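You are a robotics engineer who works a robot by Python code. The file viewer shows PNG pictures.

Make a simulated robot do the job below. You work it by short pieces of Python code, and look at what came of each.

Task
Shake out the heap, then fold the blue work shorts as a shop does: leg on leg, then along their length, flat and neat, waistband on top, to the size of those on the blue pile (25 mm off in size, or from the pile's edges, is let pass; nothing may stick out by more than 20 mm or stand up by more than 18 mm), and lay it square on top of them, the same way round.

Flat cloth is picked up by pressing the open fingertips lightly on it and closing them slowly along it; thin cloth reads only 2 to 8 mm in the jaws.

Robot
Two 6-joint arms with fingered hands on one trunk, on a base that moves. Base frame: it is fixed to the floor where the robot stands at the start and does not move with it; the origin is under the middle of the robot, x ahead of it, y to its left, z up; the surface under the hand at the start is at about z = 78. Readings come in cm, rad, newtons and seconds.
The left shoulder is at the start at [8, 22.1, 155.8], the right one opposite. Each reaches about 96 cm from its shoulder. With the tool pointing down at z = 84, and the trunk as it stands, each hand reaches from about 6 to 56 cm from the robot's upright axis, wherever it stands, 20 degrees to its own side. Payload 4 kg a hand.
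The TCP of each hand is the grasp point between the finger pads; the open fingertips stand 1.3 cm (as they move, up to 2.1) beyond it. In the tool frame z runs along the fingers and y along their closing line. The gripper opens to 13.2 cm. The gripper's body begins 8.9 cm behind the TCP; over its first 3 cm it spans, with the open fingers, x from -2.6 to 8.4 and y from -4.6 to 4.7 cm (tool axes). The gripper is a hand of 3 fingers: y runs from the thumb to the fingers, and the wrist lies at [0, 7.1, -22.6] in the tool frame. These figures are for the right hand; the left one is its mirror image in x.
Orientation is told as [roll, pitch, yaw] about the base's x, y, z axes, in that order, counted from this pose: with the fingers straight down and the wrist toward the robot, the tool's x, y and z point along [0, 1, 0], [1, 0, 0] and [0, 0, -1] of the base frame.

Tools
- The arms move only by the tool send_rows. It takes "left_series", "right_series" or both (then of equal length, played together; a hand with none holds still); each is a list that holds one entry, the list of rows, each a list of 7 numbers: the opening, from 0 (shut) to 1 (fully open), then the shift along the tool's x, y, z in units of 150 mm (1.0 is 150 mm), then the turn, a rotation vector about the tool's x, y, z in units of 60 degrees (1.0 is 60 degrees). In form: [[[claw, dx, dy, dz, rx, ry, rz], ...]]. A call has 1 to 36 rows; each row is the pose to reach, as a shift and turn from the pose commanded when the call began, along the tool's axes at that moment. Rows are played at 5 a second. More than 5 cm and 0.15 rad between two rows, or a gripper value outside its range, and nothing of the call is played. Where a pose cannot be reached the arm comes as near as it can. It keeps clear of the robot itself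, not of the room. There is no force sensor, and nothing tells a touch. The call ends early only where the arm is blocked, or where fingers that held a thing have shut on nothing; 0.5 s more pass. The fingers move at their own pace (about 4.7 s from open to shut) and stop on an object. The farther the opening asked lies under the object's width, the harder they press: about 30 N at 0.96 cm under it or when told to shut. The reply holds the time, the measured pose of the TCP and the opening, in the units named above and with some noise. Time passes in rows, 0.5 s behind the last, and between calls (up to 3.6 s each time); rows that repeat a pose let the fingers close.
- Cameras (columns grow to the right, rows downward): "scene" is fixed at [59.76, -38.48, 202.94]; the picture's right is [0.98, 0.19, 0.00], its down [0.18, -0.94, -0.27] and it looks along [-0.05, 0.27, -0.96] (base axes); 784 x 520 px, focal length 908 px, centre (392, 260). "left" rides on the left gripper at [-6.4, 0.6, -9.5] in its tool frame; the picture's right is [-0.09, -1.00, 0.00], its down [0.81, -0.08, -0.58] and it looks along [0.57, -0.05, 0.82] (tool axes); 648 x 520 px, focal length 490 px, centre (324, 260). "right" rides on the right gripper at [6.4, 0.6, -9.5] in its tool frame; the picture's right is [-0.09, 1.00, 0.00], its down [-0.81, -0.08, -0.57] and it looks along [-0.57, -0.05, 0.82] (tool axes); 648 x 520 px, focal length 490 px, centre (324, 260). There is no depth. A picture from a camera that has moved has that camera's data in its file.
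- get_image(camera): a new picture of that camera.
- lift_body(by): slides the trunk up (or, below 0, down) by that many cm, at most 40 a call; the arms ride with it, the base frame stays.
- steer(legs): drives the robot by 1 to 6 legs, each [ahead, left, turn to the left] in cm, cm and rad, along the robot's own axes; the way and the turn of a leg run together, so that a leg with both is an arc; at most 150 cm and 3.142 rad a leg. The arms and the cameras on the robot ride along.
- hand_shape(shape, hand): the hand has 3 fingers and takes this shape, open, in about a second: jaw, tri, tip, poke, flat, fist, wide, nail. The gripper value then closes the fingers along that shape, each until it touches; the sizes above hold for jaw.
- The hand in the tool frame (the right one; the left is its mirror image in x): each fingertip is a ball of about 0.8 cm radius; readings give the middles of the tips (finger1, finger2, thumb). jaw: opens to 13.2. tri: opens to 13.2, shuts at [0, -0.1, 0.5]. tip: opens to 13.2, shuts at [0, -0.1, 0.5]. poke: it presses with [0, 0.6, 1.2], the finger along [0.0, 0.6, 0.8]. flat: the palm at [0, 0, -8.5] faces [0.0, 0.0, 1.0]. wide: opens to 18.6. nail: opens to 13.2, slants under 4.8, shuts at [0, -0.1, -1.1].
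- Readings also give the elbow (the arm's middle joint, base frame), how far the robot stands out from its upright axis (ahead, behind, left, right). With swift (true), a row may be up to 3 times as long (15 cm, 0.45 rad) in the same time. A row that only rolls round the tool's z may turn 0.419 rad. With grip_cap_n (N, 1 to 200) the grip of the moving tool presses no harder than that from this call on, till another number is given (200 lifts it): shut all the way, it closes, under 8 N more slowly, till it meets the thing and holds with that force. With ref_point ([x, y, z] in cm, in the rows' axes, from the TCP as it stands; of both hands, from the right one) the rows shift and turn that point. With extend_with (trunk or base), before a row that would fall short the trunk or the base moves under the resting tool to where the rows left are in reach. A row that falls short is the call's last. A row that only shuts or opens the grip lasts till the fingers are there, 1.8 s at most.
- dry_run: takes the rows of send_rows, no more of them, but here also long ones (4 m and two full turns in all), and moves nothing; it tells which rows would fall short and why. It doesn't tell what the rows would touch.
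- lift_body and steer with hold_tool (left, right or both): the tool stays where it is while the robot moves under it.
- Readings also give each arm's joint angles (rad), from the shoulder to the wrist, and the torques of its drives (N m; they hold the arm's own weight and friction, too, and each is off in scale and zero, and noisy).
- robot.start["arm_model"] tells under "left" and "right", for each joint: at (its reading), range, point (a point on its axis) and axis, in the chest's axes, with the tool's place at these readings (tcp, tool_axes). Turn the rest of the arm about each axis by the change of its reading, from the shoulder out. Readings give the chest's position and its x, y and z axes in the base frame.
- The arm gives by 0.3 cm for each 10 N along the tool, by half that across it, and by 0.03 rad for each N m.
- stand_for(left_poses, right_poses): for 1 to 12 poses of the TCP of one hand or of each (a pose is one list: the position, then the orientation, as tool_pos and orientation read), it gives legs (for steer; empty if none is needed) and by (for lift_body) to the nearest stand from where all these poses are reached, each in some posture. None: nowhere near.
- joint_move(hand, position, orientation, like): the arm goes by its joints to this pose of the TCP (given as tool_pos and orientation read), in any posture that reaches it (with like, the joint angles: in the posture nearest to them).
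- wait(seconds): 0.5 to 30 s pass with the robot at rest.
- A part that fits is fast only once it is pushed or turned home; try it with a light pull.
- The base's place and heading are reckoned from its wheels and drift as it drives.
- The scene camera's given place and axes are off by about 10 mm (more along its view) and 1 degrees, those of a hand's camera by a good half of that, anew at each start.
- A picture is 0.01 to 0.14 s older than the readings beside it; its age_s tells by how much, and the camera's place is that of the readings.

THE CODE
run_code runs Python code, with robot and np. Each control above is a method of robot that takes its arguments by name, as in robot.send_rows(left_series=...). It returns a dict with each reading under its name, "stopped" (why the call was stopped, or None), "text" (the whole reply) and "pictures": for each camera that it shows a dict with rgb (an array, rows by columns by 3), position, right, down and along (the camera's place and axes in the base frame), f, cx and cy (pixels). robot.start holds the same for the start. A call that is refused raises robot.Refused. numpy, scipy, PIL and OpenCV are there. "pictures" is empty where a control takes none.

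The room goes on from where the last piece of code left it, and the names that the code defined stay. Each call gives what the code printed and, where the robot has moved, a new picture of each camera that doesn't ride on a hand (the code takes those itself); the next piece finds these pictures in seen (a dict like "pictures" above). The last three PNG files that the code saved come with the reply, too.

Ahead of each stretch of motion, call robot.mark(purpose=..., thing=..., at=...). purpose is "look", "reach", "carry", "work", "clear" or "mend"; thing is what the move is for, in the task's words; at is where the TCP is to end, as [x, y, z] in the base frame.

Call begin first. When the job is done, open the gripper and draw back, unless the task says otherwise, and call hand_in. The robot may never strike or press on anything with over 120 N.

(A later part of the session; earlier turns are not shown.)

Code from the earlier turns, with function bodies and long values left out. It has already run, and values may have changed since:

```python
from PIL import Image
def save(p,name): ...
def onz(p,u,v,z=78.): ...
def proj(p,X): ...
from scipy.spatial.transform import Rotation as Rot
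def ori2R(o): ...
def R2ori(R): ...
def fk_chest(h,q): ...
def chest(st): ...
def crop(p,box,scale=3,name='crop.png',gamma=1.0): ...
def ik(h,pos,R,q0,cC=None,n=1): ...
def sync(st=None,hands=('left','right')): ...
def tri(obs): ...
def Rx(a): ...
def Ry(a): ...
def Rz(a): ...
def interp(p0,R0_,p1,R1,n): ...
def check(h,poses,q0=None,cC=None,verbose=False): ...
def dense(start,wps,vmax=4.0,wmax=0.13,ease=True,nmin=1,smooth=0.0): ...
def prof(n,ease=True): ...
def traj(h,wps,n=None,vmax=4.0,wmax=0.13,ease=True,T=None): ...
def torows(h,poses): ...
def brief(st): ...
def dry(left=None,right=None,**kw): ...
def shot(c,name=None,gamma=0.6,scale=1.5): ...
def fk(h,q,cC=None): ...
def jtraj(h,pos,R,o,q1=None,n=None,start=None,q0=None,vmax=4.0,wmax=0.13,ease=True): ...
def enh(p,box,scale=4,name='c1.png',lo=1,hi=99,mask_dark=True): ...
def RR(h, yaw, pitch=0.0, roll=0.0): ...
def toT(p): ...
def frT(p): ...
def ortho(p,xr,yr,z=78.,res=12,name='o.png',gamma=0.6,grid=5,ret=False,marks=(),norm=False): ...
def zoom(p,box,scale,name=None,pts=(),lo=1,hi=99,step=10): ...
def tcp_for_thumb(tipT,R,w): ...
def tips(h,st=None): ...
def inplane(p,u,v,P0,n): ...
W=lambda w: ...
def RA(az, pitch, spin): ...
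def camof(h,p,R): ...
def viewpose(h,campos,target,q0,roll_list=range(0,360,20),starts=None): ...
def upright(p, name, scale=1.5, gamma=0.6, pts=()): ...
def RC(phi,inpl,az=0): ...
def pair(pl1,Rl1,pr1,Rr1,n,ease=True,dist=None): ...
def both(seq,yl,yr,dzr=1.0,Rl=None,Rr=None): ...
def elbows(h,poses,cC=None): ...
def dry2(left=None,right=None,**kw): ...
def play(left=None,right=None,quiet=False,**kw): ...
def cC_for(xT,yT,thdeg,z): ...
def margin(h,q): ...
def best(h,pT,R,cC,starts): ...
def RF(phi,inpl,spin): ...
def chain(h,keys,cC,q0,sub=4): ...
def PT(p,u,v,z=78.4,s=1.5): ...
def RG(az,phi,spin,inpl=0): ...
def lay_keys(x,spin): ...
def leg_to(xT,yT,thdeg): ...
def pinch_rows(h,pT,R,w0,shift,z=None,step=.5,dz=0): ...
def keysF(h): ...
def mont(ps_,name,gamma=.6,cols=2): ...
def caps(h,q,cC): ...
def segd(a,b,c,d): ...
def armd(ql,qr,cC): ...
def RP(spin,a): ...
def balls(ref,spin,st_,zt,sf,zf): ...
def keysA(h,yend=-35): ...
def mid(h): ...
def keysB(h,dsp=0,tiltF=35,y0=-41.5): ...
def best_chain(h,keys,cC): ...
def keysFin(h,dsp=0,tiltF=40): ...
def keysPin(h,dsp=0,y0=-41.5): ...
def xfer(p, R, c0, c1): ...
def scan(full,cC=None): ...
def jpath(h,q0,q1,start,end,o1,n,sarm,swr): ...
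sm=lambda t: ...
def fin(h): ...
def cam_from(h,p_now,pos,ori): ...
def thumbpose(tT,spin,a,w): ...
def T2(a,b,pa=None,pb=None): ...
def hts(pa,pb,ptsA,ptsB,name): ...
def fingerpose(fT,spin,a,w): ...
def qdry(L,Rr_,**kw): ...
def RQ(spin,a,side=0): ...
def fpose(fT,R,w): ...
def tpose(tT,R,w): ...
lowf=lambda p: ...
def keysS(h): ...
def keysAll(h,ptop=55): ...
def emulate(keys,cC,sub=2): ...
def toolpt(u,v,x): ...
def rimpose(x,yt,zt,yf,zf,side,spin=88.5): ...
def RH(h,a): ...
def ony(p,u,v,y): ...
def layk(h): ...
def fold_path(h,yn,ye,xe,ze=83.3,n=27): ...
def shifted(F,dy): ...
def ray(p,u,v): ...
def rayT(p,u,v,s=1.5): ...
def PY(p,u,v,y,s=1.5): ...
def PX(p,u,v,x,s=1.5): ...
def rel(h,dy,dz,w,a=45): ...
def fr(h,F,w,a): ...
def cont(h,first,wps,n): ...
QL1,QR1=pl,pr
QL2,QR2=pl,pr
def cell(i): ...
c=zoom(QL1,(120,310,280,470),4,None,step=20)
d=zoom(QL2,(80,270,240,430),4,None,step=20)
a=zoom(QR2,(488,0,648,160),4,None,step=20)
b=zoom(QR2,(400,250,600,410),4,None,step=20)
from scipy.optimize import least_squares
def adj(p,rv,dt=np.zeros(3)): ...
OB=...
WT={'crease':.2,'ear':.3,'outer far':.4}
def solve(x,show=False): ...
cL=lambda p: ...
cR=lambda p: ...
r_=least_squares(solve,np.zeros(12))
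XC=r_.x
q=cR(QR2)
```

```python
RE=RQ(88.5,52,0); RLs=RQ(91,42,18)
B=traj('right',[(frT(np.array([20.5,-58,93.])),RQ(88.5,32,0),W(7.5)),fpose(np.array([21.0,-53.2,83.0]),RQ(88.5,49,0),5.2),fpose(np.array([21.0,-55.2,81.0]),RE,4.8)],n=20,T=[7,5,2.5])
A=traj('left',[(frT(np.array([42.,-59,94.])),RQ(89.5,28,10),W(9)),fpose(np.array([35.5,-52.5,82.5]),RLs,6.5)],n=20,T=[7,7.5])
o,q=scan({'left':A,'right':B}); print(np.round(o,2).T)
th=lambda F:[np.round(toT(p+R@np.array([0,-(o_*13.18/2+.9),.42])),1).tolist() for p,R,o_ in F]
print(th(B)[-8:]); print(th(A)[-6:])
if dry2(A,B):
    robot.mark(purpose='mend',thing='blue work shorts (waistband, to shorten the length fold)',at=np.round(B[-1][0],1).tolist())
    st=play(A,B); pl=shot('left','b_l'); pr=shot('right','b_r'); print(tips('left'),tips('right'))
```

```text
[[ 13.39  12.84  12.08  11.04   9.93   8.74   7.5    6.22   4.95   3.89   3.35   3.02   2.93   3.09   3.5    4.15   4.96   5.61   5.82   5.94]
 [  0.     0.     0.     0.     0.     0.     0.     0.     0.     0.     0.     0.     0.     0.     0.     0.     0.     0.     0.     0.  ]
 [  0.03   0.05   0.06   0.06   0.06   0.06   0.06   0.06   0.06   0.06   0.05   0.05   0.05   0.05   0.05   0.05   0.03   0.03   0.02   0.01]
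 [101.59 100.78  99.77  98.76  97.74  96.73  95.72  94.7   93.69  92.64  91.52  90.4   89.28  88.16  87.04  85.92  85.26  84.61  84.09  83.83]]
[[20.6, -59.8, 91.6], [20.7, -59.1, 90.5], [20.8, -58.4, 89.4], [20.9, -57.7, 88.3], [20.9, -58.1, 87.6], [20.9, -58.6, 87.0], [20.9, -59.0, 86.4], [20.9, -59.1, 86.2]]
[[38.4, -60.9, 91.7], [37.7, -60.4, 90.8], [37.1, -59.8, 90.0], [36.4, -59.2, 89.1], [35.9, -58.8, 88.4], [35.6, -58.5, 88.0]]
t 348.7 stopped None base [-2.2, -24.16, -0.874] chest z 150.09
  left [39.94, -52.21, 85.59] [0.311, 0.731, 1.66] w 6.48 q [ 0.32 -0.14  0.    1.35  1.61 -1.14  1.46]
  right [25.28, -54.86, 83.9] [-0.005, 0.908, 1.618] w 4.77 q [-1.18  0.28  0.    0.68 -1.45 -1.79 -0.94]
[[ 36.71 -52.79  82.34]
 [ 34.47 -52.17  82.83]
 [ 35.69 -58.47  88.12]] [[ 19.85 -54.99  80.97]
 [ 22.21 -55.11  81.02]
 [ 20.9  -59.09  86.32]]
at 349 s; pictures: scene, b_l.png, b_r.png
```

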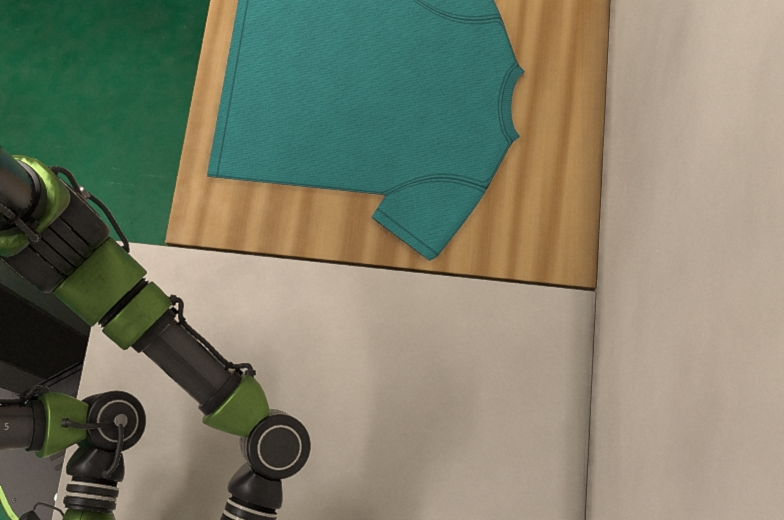

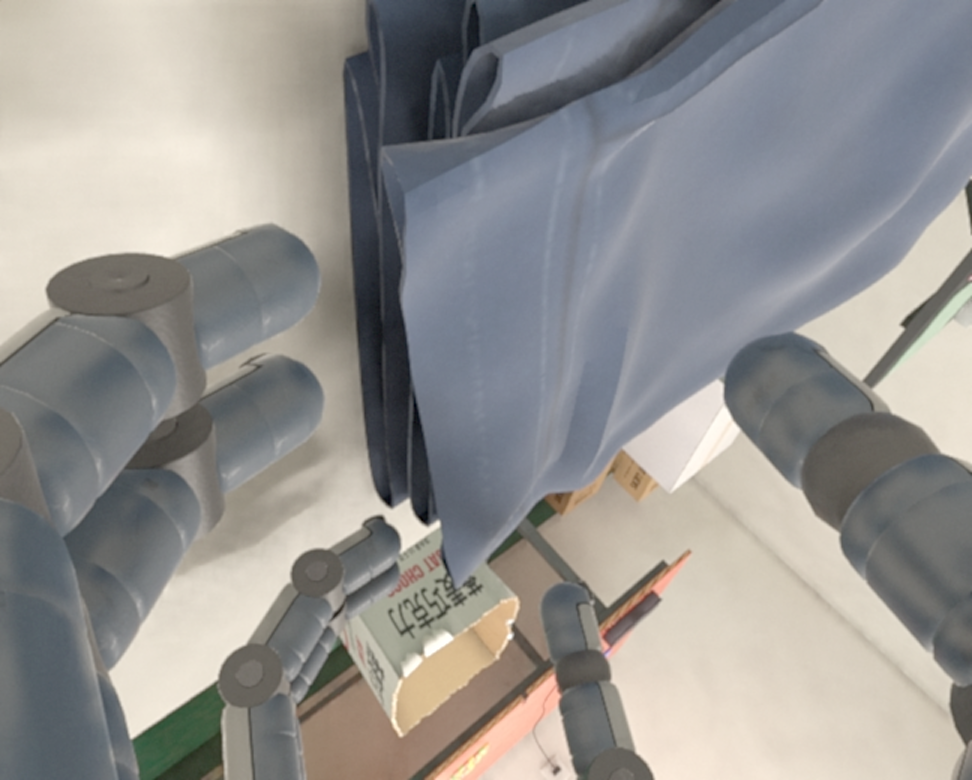

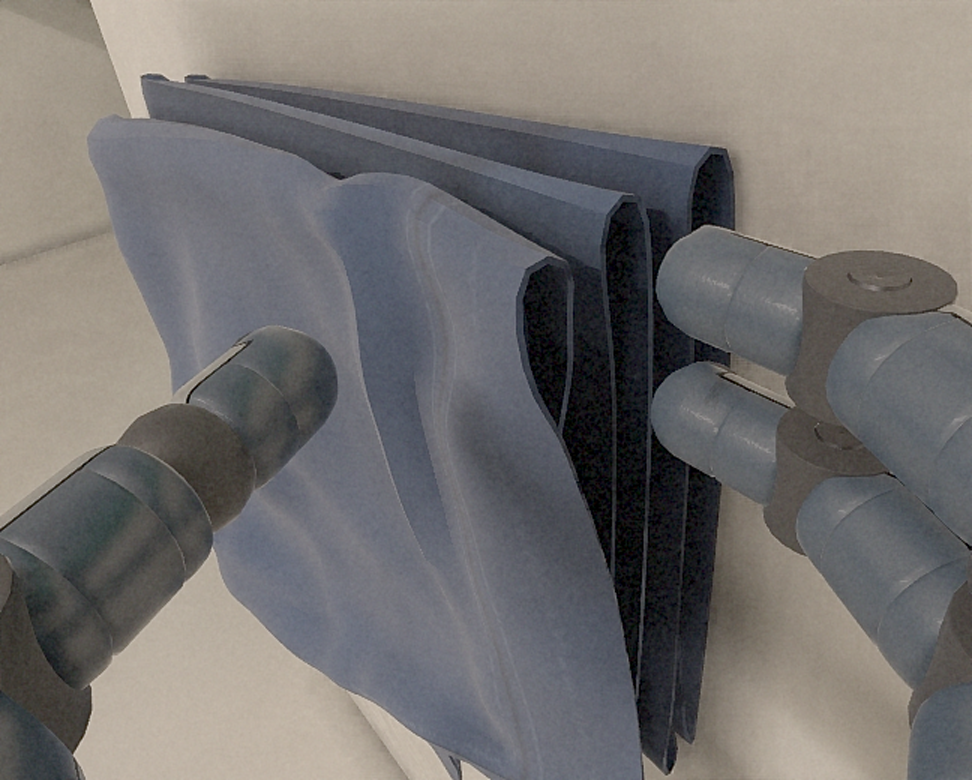

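```python
QL3,QR3=pl,pr
print(toT(pr['position']),toT(pl['position']))
a=zoom(pr,(320,100,500,340),4,'z1.png',step=20,hi=97)
b=zoom(pl,(210,0,400,200),4,'z2.png',step=20)
for n_,(p1,p2) in {'apex':((413,70),(368,171)),'pile apex':((450,33),(418,129)),'top start':((402,77),(351,180)),'low start':((421,73),(379,174)),'pile top start':((438,46),(405,144))}.items():
    X,e=tri([(cR(QR1),*p1),(cR(pr),*p2)]); print(n_,np.round(toT(X),2),e)
```

```text
[ 14.79 -48.75  89.34] [ 44.76 -49.86  90.48]
apex [ 19.56 -57.2   82.33] [array([0.5, 1.8]), array([-0.6, -1.9])]
pile apex [ 19.24 -57.58  80.22] [array([0.2, 1. ]), array([-0.2, -1. ])]
top start [ 19.47 -56.99  83.03] [array([0.6, 2. ]), array([-0.7, -2.2])]
low start [ 19.74 -57.19  82.  ] [array([0.5, 1.8]), array([-0.6, -1.9])]
pile top start [ 19.53 -57.69  80.6 ] [array([0.4, 1.8]), array([-0.5, -1.9])]
at 349 s; pictures: z1.png, z2.png
```

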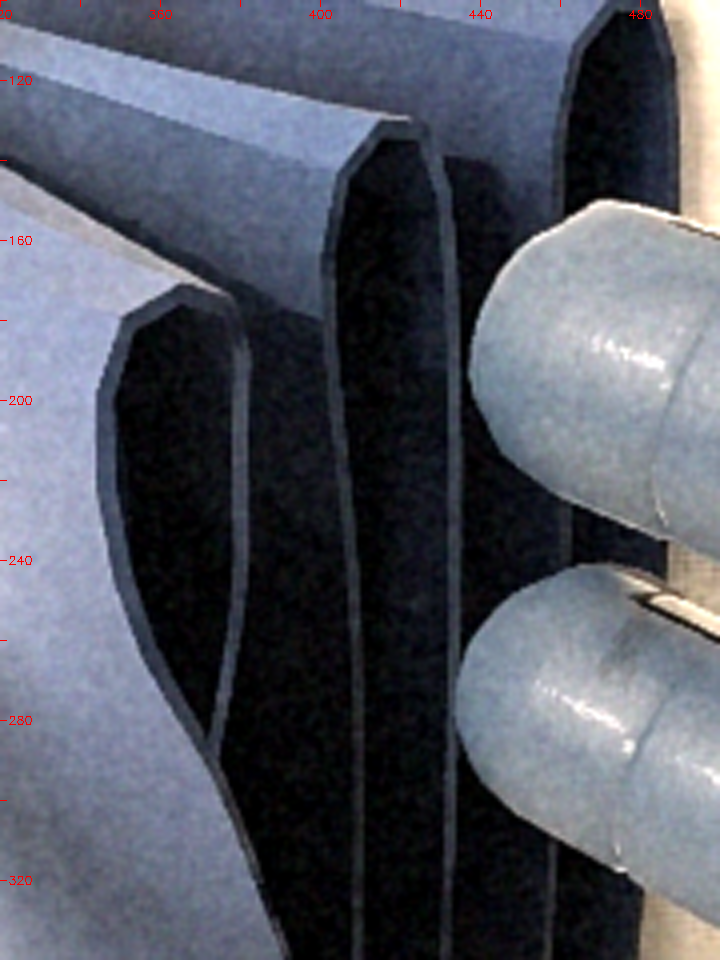

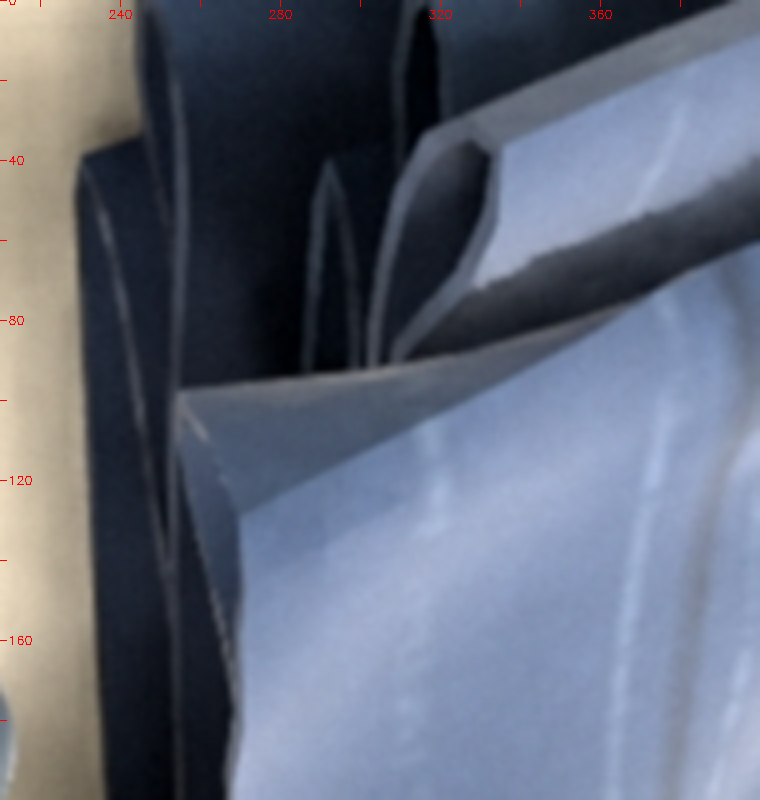

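```python
for u,v in [(380,190),(380,230),(377,260),(373,285)]: print(np.round(PY(cR(pr),u,v,-57.3,s=1),2))
B=[fpose(np.array([21.0,y,z]),RE,4.8) for y,z in [(-55.8,80.95),(-56.55,81.05),(-57.0,81.45),(-57.6,81.68),(-58.3,81.72),(-58.9,81.72)]]
if dry2(None,B):
    st=play(None,B); pl=shot('left','b_l'); pr=shot('right','b_r'); print(tips('right'))
```

```text
[ 20.3  -57.3   81.88]
[ 21.43 -57.3   81.94]
[ 22.3 -57.3  82.1]
[ 23.04 -57.3   82.29]
t 350.3 stopped None base [-2.2, -24.16, -0.874] chest z 150.09
  left [39.94, -52.21, 85.59] [0.312, 0.731, 1.662] w 6.48 q [ 0.32 -0.14  0.    1.35  1.61 -1.14  1.46]
  right [25.66, -58.48, 84.67] [-0.005, 0.904, 1.618] w 4.74 q [-1.09  0.23  0.    0.79 -1.52 -1.72 -1.01]
[[ 19.96 -58.73  81.9 ]
 [ 22.32 -58.81  81.99]
 [ 20.99 -62.73  87.08]]
at 350 s; pictures: scene, b_l.png, b_r.png
```

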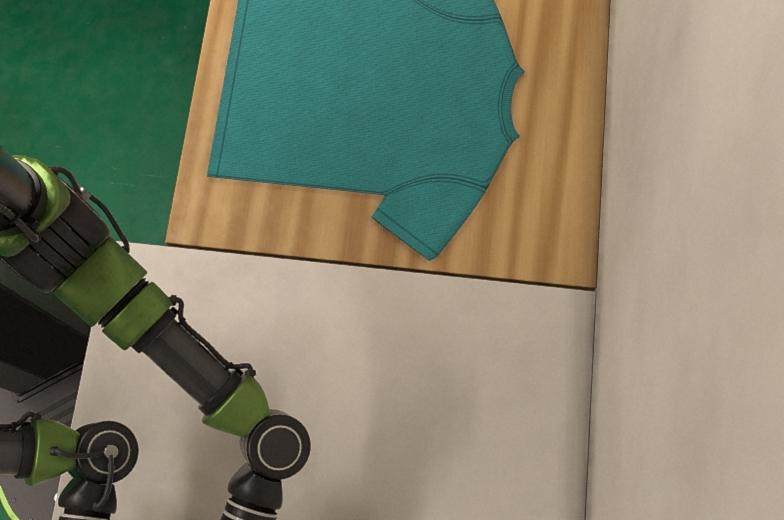

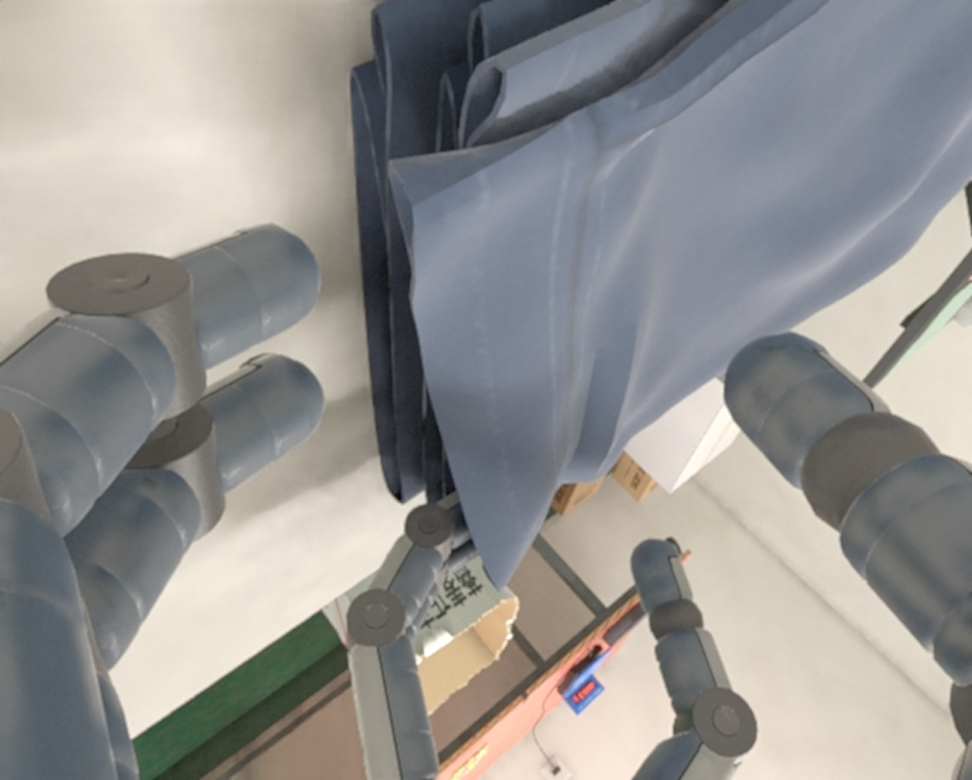

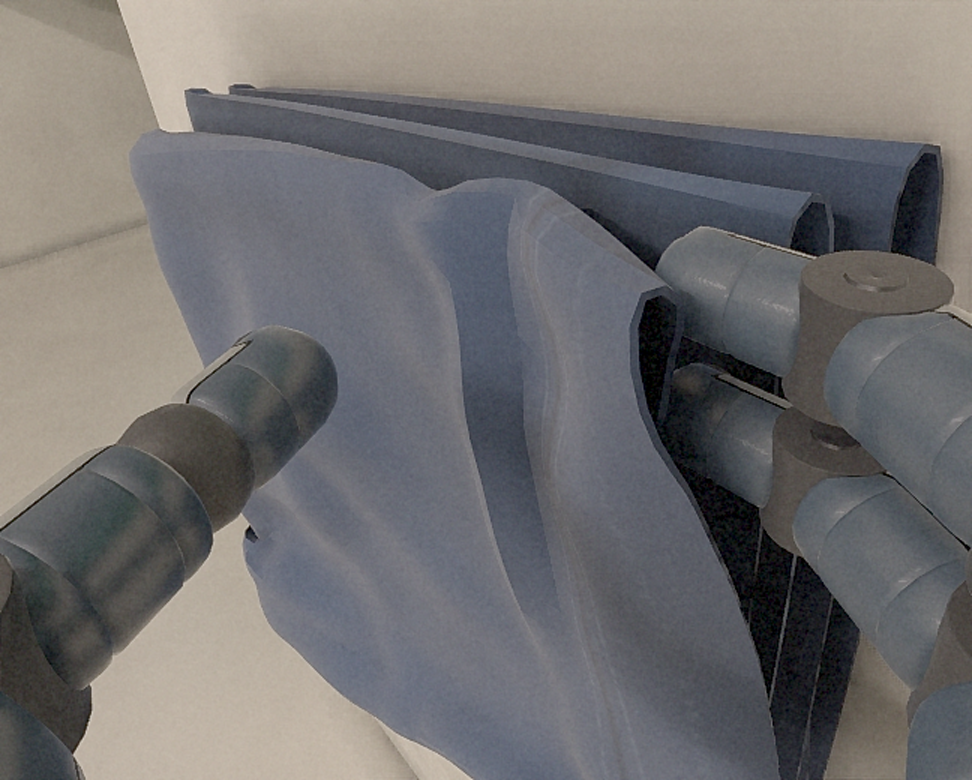

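```python
print('pile low apex',PT(cR(pr),930,146,78.8),PT(cR(QR3),716,148,78.8),'top apex',PT(cR(pr),820,194,80.2),PT(cR(QR3),627,194,80.2))
B=[fpose(np.array([21.1,y,z]),RQ(88.5,a,0),w) for y,z,a,w in [(-58.9,81.95,47,4.6),(-58.95,82.05,40,4.3),(-59,82.1,33,3.9),(-59,82.1,29,3.4),(-59,82.1,28,2.85),(-59,82.1,29,2.3),(-59,82.1,31,1.75),(-58.95,82.15,34,1.2),(-58.9,82.2,38,.65),(-58.8,82.3,42,.1)]]
B+=[(B[-1][0],B[-1][1],0.)]
print(th(B))
if dry2(None,B):
    st=play(None,B); pl=shot('left','b_l'); pr=shot('right','b_r'); print(tips('right'))
```

```text
pile low apex [ 18.53 -57.39  78.8 ] [ 18.74 -56.87  78.8 ] top apex [ 18.99 -58.16  80.2 ] [ 19.29 -57.6   80.2 ]
[[21.0, -63.1, 86.6], [21.0, -63.5, 86.0], [21.0, -63.7, 85.2], [21.0, -63.4, 84.6], [21.0, -63.0, 84.3], [21.0, -62.5, 84.1], [21.0, -61.9, 83.9], [21.0, -61.3, 83.8], [21.1, -60.7, 83.7], [21.1, -60.1, 83.6], [21.1, -60.0, 83.5]]
t 353.5 stopped None base [-2.2, -24.16, -0.874] chest z 150.09
  left [39.87, -52.24, 85.62] [0.311, 0.731, 1.66] w 6.48 q [ 0.32 -0.14  0.    1.35  1.61 -1.14  1.46]
  right [25.66, -57.17, 83.32] [0.005, 0.735, 1.623] w 0.0 q [-1.08  0.18  0.    0.94 -1.38 -1.64 -1.1 ]
[[ 19.92 -58.91  82.44]
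 [ 22.34 -58.92  82.45]
 [ 21.12 -59.97  83.62]]
at 354 s; pictures: scene, b_l.png, b_r.png
```

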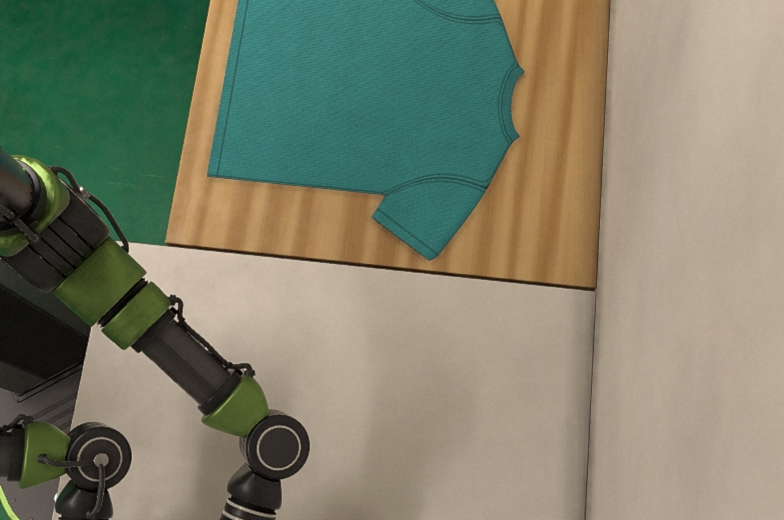

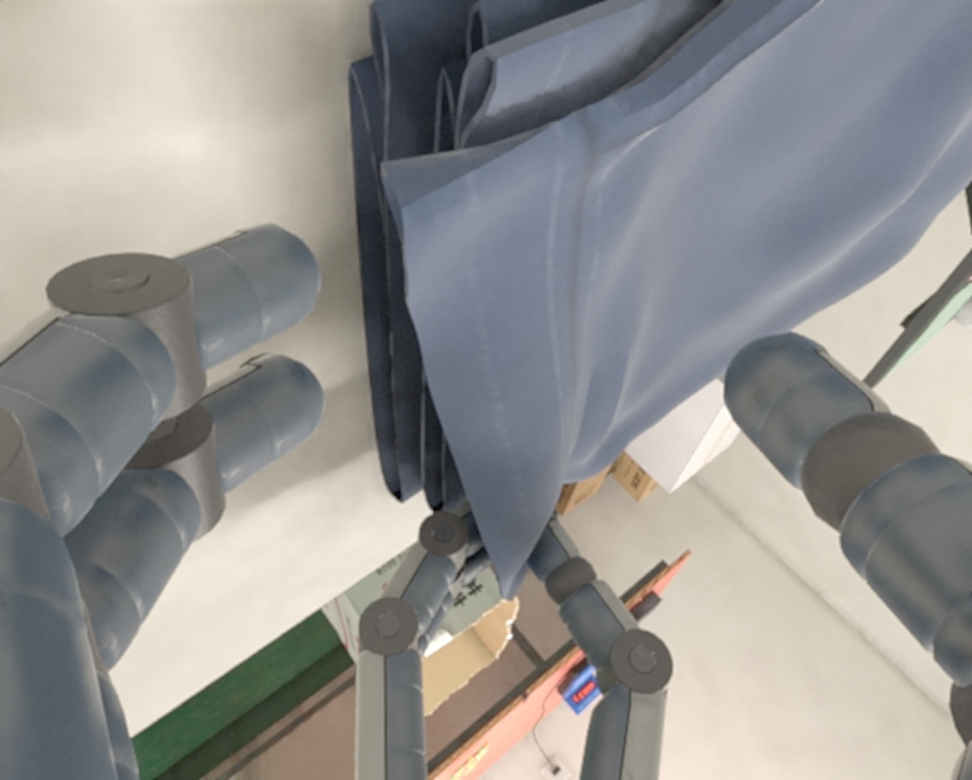

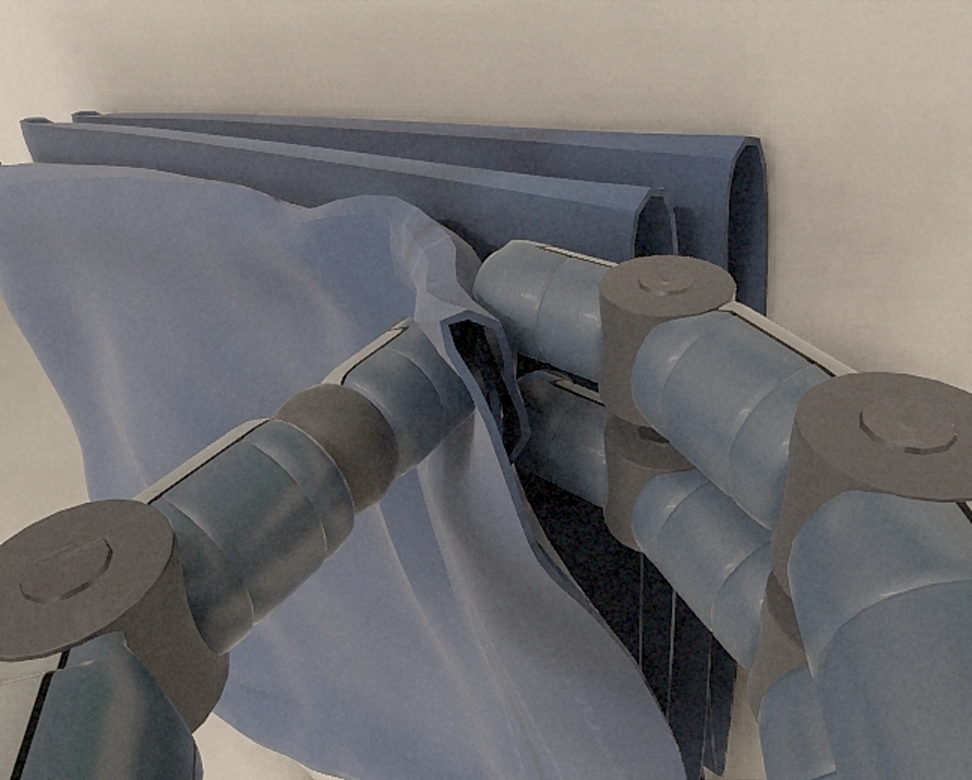

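```python
B=traj('right',[(frT(np.array([21.3,-57.8,84.6])),RQ(88.5,44,-3),0.),(frT(np.array([21.9,-54.6,87.0])),RQ(88.5,47,-10),0.)],n=9)
RLs=RQ(92,40,18)
A=traj('left',[fpose(np.array([33.5,-51.0,81.0]),RQ(91.5,41,18),7.2),fpose(np.array([31.0,-51.0,79.6]),RLs,7.6)],n=9)
o,q=scan({'left':A,'right':B}); print(np.round(o,2).T); print(th(A)[-1])
if dry2(A,B):
    st=play(A,B); pl=shot('left','b_l'); pr=shot('right','b_r'); print(tips('left'),tips('right'))
```

```text
[[ 6.52  6.1   5.6   5.12  4.56  3.96  3.4   2.98  2.77]
 [ 0.    0.    0.    0.    0.    0.    0.    0.    0.  ]
 [ 0.01  0.02  0.03  0.03  0.03  0.03  0.03  0.02  0.01]
 [83.47 83.93 84.5  84.39 84.03 83.69 83.34 83.06 82.92]]
[31.3, -58.1, 85.6]
t 360.2 stopped None base [-2.2, -24.16, -0.874] chest z 150.09
  left [35.38, -51.6, 82.98] [0.318, 0.705, 1.686] w 7.5 q [ 0.23 -0.22  0.    1.35  1.67 -1.04  1.39]
  right [26.06, -52.67, 87.03] [-0.173, 0.824, 1.62] w 0.0 q [-1.23  0.08  0.    1.12 -1.47 -1.71 -1.07]
[[ 32.19 -51.17  79.36]
 [ 29.77 -50.91  79.95]
 [ 31.27 -57.91  85.62]] [[ 20.75 -54.76  86.05]
 [ 23.16 -54.52  86.27]
 [ 21.94 -55.48  87.43]]
at 360 s; pictures: scene, b_l.png, b_r.png
```

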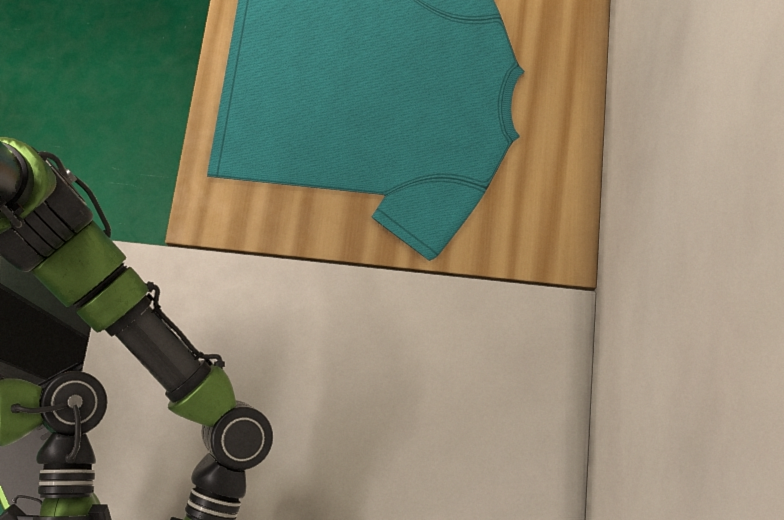

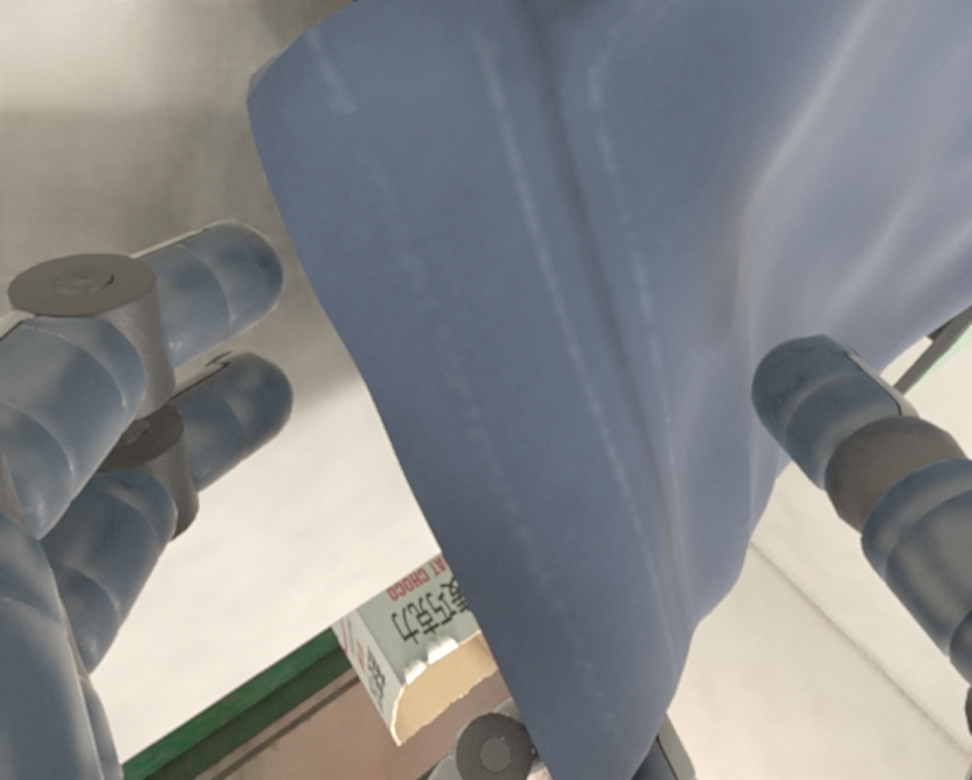

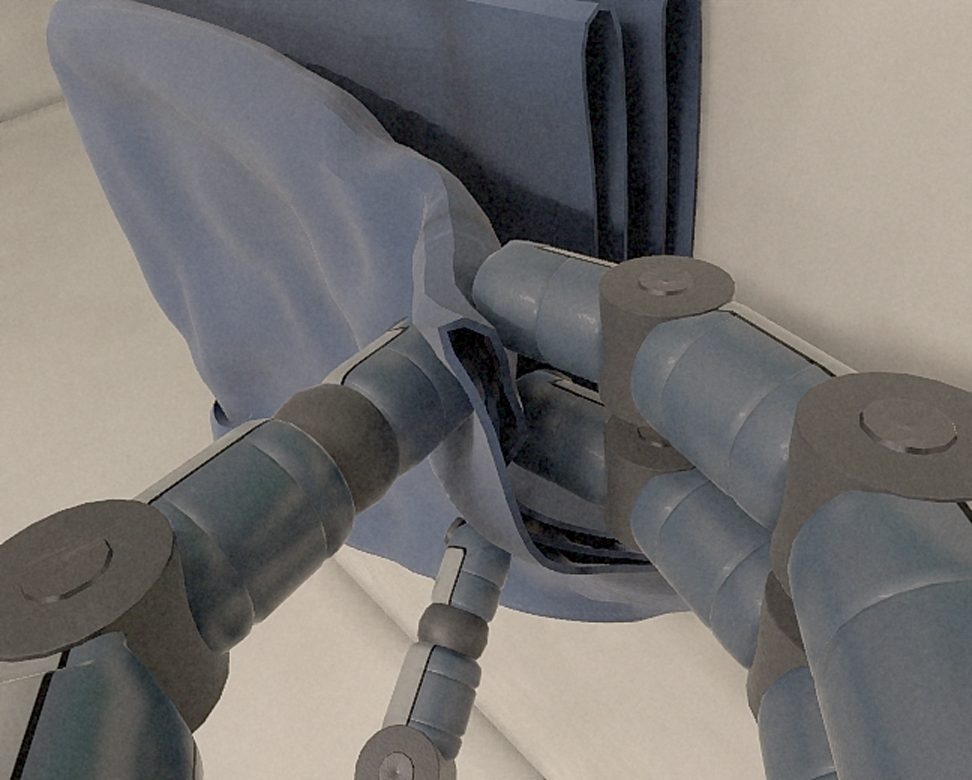

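```python
print(toT(pr['position']),toT(pl['position']))
rimL=np.array([(250,95),(262,170),(290,245),(330,320),(370,385),(400,465),(440,550),(480,630),(520,715),(545,778)],float)/1.5
def curve_hit(pa,u,v,pb,C):
    o,d=ray(pa,u,v); best=None
    Cd=np.vstack([np.linspace(C[i],C[i+1],30) for i in range(len(C)-1)])
    for t in np.arange(5,30,.03):
        X=o+t*d; uv=proj(pb,X); e=np.min(np.linalg.norm(Cd-uv,axis=1))
        if best is None or e<best[0]: best=(e,X)
    return round(best[0],1),np.round(toT(best[1]),1)
for u,v in [(515,510),(530,550),(560,571),(600,573),(650,570)]: print('top',curve_hit(cR(pr),u/1.5,v/1.5,cL(pl),rimL))
for u,v in [(520,512),(560,525),(600,540),(635,553)]: print('bottom',[np.round(PY(cR(pr),u,v,y),1).tolist() for y in (-53,-54,-55)])
for u,v in [(250,95),(290,245),(370,385),(300,35)]: print('L',[np.round(PT(cL(pl),u,v,z),1).tolist() for z in (80,81,82,83,84)])
zoom(pr,(320,290,490,430),5,'z1.png',step=20,hi=97)
```

```text
[ 14.22 -47.93  92.31] [ 40.17 -48.83  87.94]
top (np.float64(27.5), array([ 23.1, -53.4,  88.1]))
top (np.float64(27.6), array([ 23.9, -53.1,  88.1]))
top (np.float64(16.0), array([ 24.5, -52.8,  87.8]))
top (np.float64(0.5), array([ 24.9, -52.5,  87.2]))
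top (np.float64(0.4), array([ 26.3, -52.5,  85.8]))
bottom [[22.6, -53.0, 88.3], [24.3, -54.0, 87.5], [26.0, -55.0, 86.6]]
bottom [[23.7, -53.0, 87.5], [25.6, -54.0, 86.5], [27.6, -55.0, 85.5]]
bottom [[25.1, -53.0, 86.6], [27.3, -54.0, 85.4], [29.5, -55.0, 84.2]]
bottom [[26.6, -53.0, 85.5], [29.1, -54.0, 84.1], [31.6, -55.0, 82.7]]
L [[35.0, -51.7, 80.0], [35.7, -51.3, 81.0], [36.3, -50.9, 82.0], [37.0, -50.5, 83.0], [37.6, -50.1, 84.0]]
L [[32.5, -52.0, 80.0], [33.5, -51.5, 81.0], [34.5, -51.1, 82.0], [35.4, -50.6, 83.0], [36.4, -50.2, 84.0]]
L [[28.3, -53.3, 80.0], [29.8, -52.7, 81.0], [31.3, -52.1, 82.0], [32.8, -51.5, 83.0], [34.3, -50.8, 84.0]]
L [[35.6, -52.4, 80.0], [36.2, -51.9, 81.0], [36.7, -51.4, 82.0], [37.3, -50.9, 83.0], [37.9, -50.4, 84.0]]
at 360 s; pictures: z1.png
```

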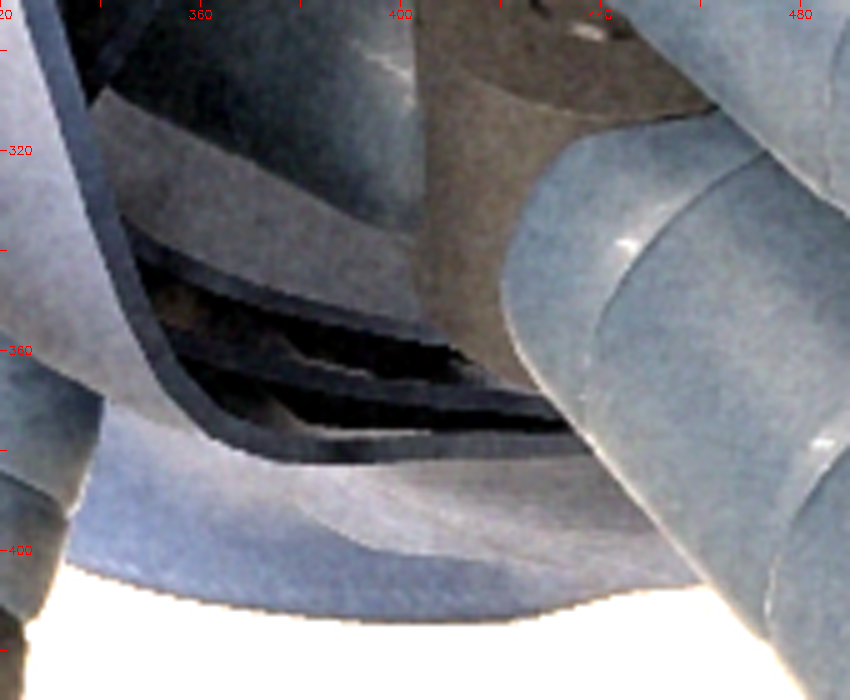

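```python
RL2=RQ(92,51,18)
A=[fpose(np.array(F),RQ(92,a,18),w) for F,a,w in [((30.8,-50.9,79.55),43,7.4),((30.5,-51.0,79.45),47,7.1),((30.3,-51.5,79.35),50,6.9),((30.2,-52.6,79.35),51,6.8),((30.2,-53.8,79.35),51,6.8),((30.2,-54.7,79.4),51,6.8),((30.3,-55.0,79.6),51,6.8)]]
B=traj('right',[(frT(np.array([21.9,-54.6,88.0])),RQ(88.5,47,-11),0.)],n=3); B+=[B[-1]]*4
o,q=scan({'left':A,'right':B}); print(np.round(o,2).T); print(th(A)[-1])
if dry2(A,B):
    st=play(A,B); pl=shot('left','b_l'); pr=shot('right','b_r'); print(tips('left'),tips('right'))
```

```text
[[ 2.81  2.86  2.86  2.57  2.25  2.02  1.98]
 [ 0.    0.    0.    0.    0.    0.    0.  ]
 [ 0.05  0.07  0.05  0.02  0.    0.    0.  ]
 [82.97 82.96 82.91 82.91 82.91 82.96 83.16]]
[30.5, -60.3, 86.3]
t 362.2 stopped None base [-2.2, -24.16, -0.874] chest z 150.09
  left [34.84, -54.69, 83.24] [0.321, 0.89, 1.688] w 6.78 q [ 0.17 -0.15  0.    1.17  1.94 -1.11  1.12]
  right [26.13, -52.68, 88.09] [-0.192, 0.819, 1.621] w 0.0 q [-1.23  0.05  0.    1.19 -1.48 -1.7  -1.1 ]
[[ 31.45 -55.15  79.51]
 [ 29.07 -54.68  79.92]
 [ 30.5  -60.29  86.33]] [[ 20.83 -54.78  87.1 ]
 [ 23.24 -54.51  87.34]
 [ 22.02 -55.5   88.48]]
at 362 s; pictures: scene, b_l.png, b_r.png
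```

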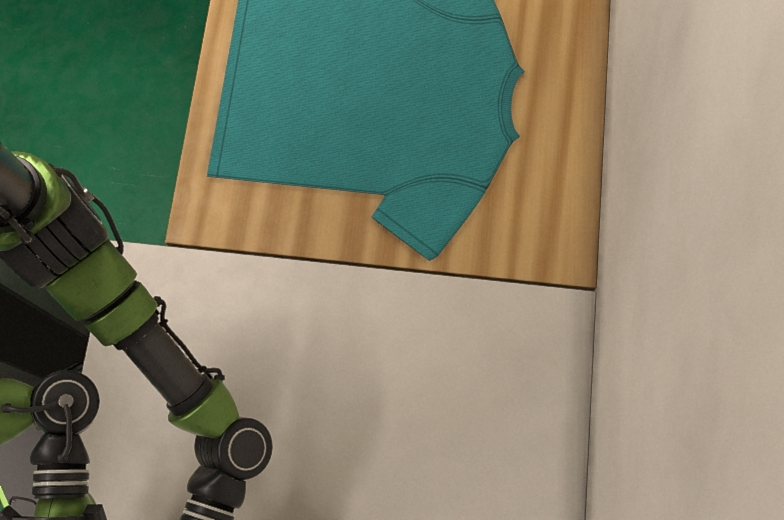

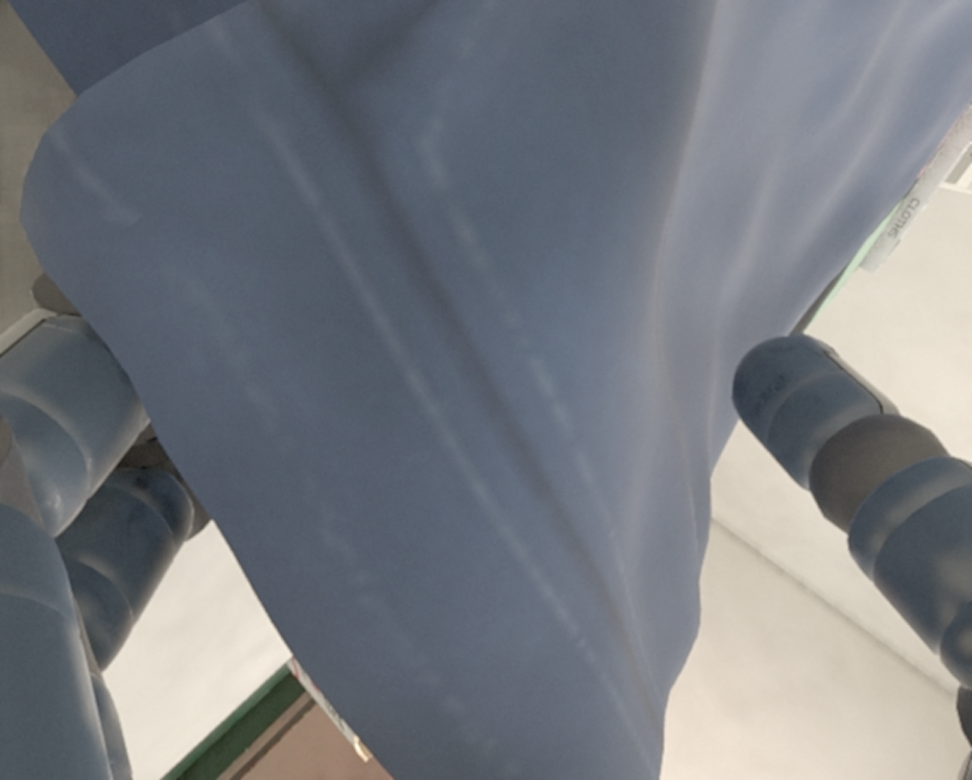

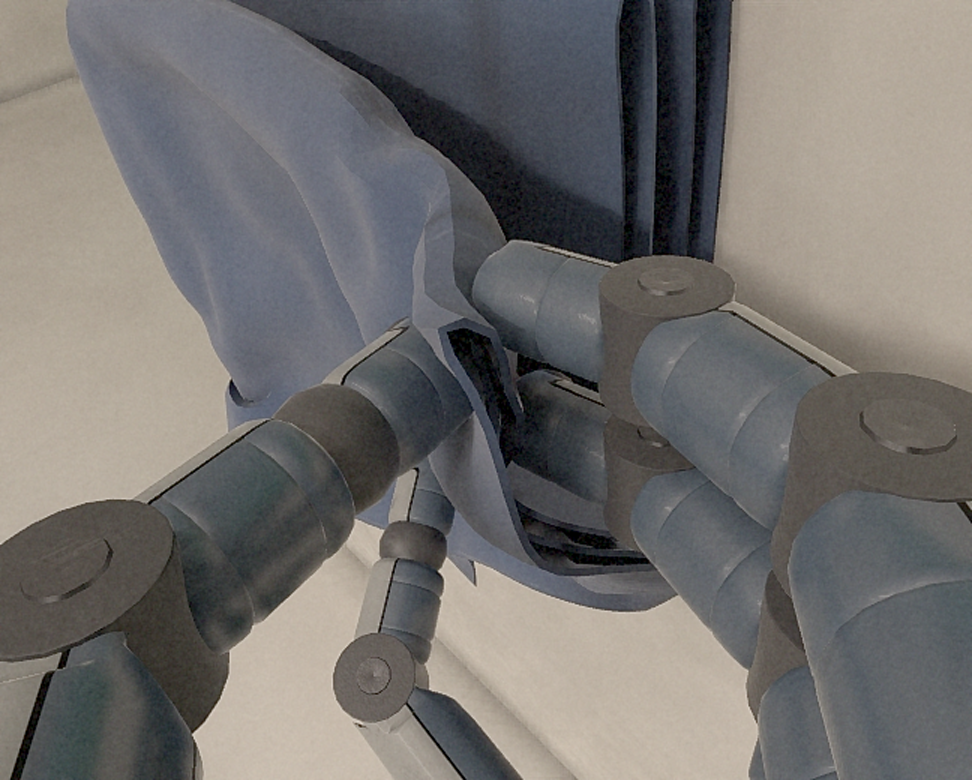

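```python
A=[fpose(np.array(F),RQ(sp,a,sd),w) for F,sp,a,sd,w in [((30.5,-55.05,80.1),92,51,18,6.8),((31.0,-55.1,80.9),91.7,51,17,6.7),((31.9,-55.1,81.5),91.2,51,15.5,6.5),((33.0,-55.1,81.9),90.6,51,14,6.3),((34.1,-55.1,82.2),90,51,12.5,6.1),((35.2,-55.1,82.4),89.4,51,11,5.9),((36.1,-55.1,82.5),88.9,51,9.5,5.7),((36.5,-55.1,82.5),88.5,51,8.5,5.5)]]
B=traj('right',[(frT(np.array([21.8,-54.4,83.9])),RQ(88.5,48,-8),0.)],n=8)
o,q=scan({'left':A,'right':B}); print(np.round(o,2).T); print(th(A)[-1])
if dry2(A,B):
    st=play(A,B); pl=shot('left','b_l'); pr=shot('right','b_r'); print(tips('left'),tips('right'))
```

```text
[[ 2.07  2.15  2.46  2.92  3.43  3.96  4.36  4.51]
 [ 0.    0.    0.    0.    0.    0.    0.    0.  ]
 [ 0.    0.01  0.02  0.02  0.02  0.02  0.02  0.01]
 [83.66 84.43 84.95 85.28 85.31 84.67 84.16 83.9 ]]
[36.4, -59.6, 88.1]
t 364.4 stopped None base [-2.2, -24.16, -0.874] chest z 150.09
  left [40.83, -53.86, 85.66] [0.154, 0.89, 1.627] w 5.44 q [ 0.28 -0.14  0.    1.27  1.84 -1.1   1.15]
  right [25.98, -52.41, 83.95] [-0.141, 0.836, 1.625] w 0.0 q [-1.24  0.16  0.    0.9  -1.45 -1.72 -0.95]
[[ 37.63 -55.22  82.45]
 [ 35.24 -54.93  82.73]
 [ 36.39 -59.45  88.24]] [[ 20.66 -54.48  83.  ]
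 [ 23.08 -54.29  83.16]
 [ 21.88 -55.21  84.36]]
at 364 s; pictures: scene, b_l.png, b_r.png
```

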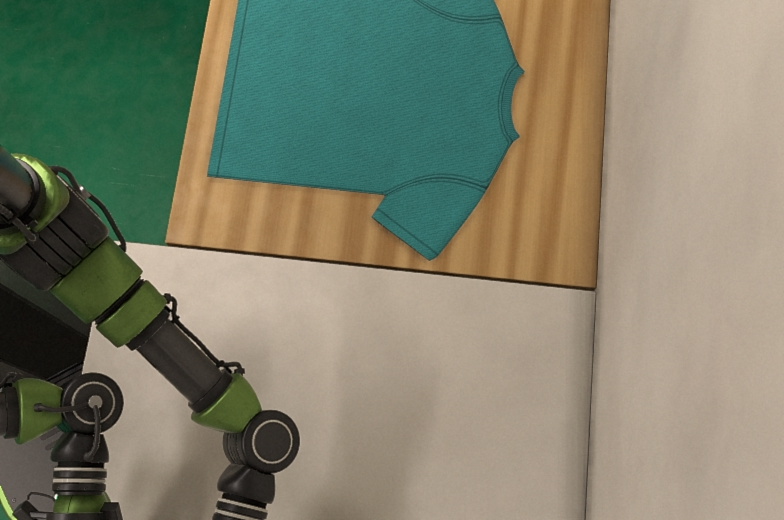

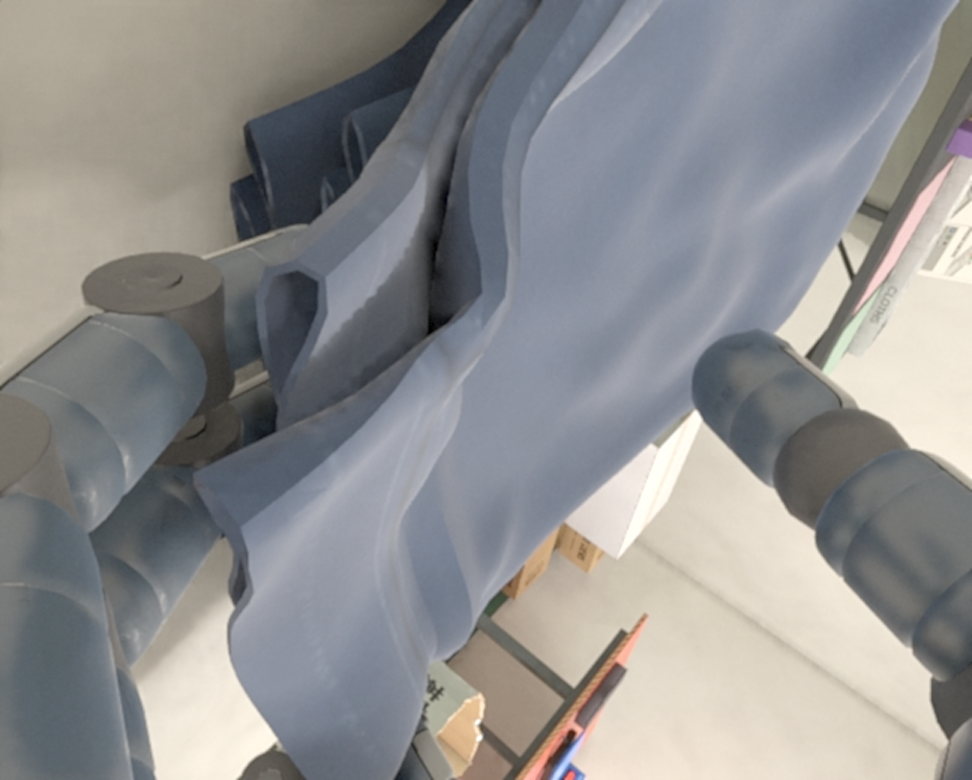

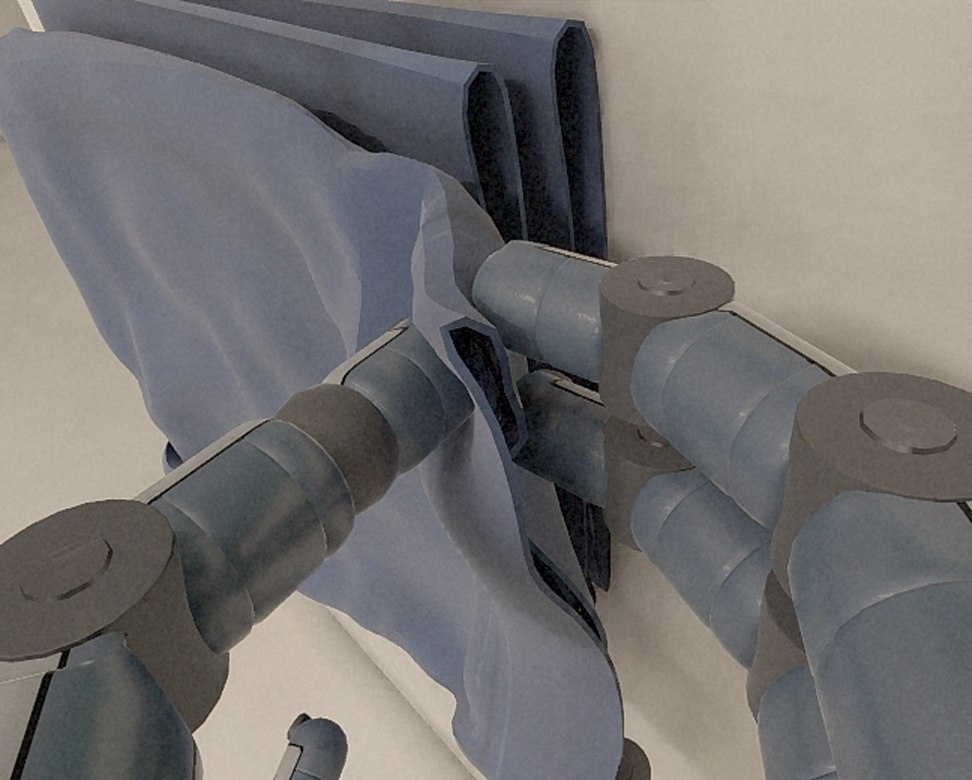

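```python
q=cL(pl); print(toT(q['position']))
for n_,(u,v) in {'inner low corner':(266,268),'inner top corner':(320,278),'inner low rim':(262,330),'inner rim2':(278,420),'inner band seam':(425,160),'outer corner':(195,475),'outer top':(243,527),'outer rim2':(232,640),'outer band seam':(455,345),'finger1':(300,250)}.items():
    print(n_,[np.round(PT(q,u,v,z),1).tolist() for z in (83.3,84,85,86)])
print(np.round(proj(q,frT(tips('left')[0]))*1.5),np.round(proj(pl,frT(tips('left')[0]))*1.5))
print('pile',PT(q,247,124,79.3),PT(q,345,120,80.6))
```

```text
[ 44.42 -49.82  90.3 ]
inner low corner [[38.5, -54.2, 83.3], [39.1, -53.8, 84.0], [40.0, -53.1, 85.0], [40.8, -52.5, 86.0]]
inner top corner [[38.0, -55.0, 83.3], [38.6, -54.5, 84.0], [39.5, -53.8, 85.0], [40.5, -53.0, 86.0]]
inner low rim [[37.6, -54.0, 83.3], [38.3, -53.6, 84.0], [39.3, -53.0, 85.0], [40.2, -52.4, 86.0]]
inner rim2 [[35.8, -54.0, 83.3], [36.7, -53.6, 84.0], [37.9, -53.0, 85.0], [39.1, -52.4, 86.0]]
inner band seam [[39.0, -57.1, 83.3], [39.6, -56.4, 84.0], [40.4, -55.4, 85.0], [41.1, -54.3, 86.0]]
outer corner [[35.8, -52.5, 83.3], [36.6, -52.2, 84.0], [37.9, -51.8, 85.0], [39.1, -51.5, 86.0]]
outer top [[33.9, -53.0, 83.3], [35.0, -52.7, 84.0], [36.5, -52.2, 85.0], [38.0, -51.8, 86.0]]
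outer rim2 [[31.1, -52.2, 83.3], [32.4, -52.0, 84.0], [34.3, -51.6, 85.0], [36.2, -51.3, 86.0]]
outer band seam [[34.8, -58.1, 83.3], [35.7, -57.3, 84.0], [37.1, -56.1, 85.0], [38.5, -54.9, 86.0]]
finger1 [[38.6, -54.8, 83.3], [39.2, -54.3, 84.0], [40.0, -53.6, 85.0], [40.8, -52.9, 86.0]]
[295. 266.] [259. 275.]
pile [ 38.24 -56.79  79.3 ] [ 38.44 -57.93  80.6 ]
at 364 s; pictures: none, as the robot has not moved
```

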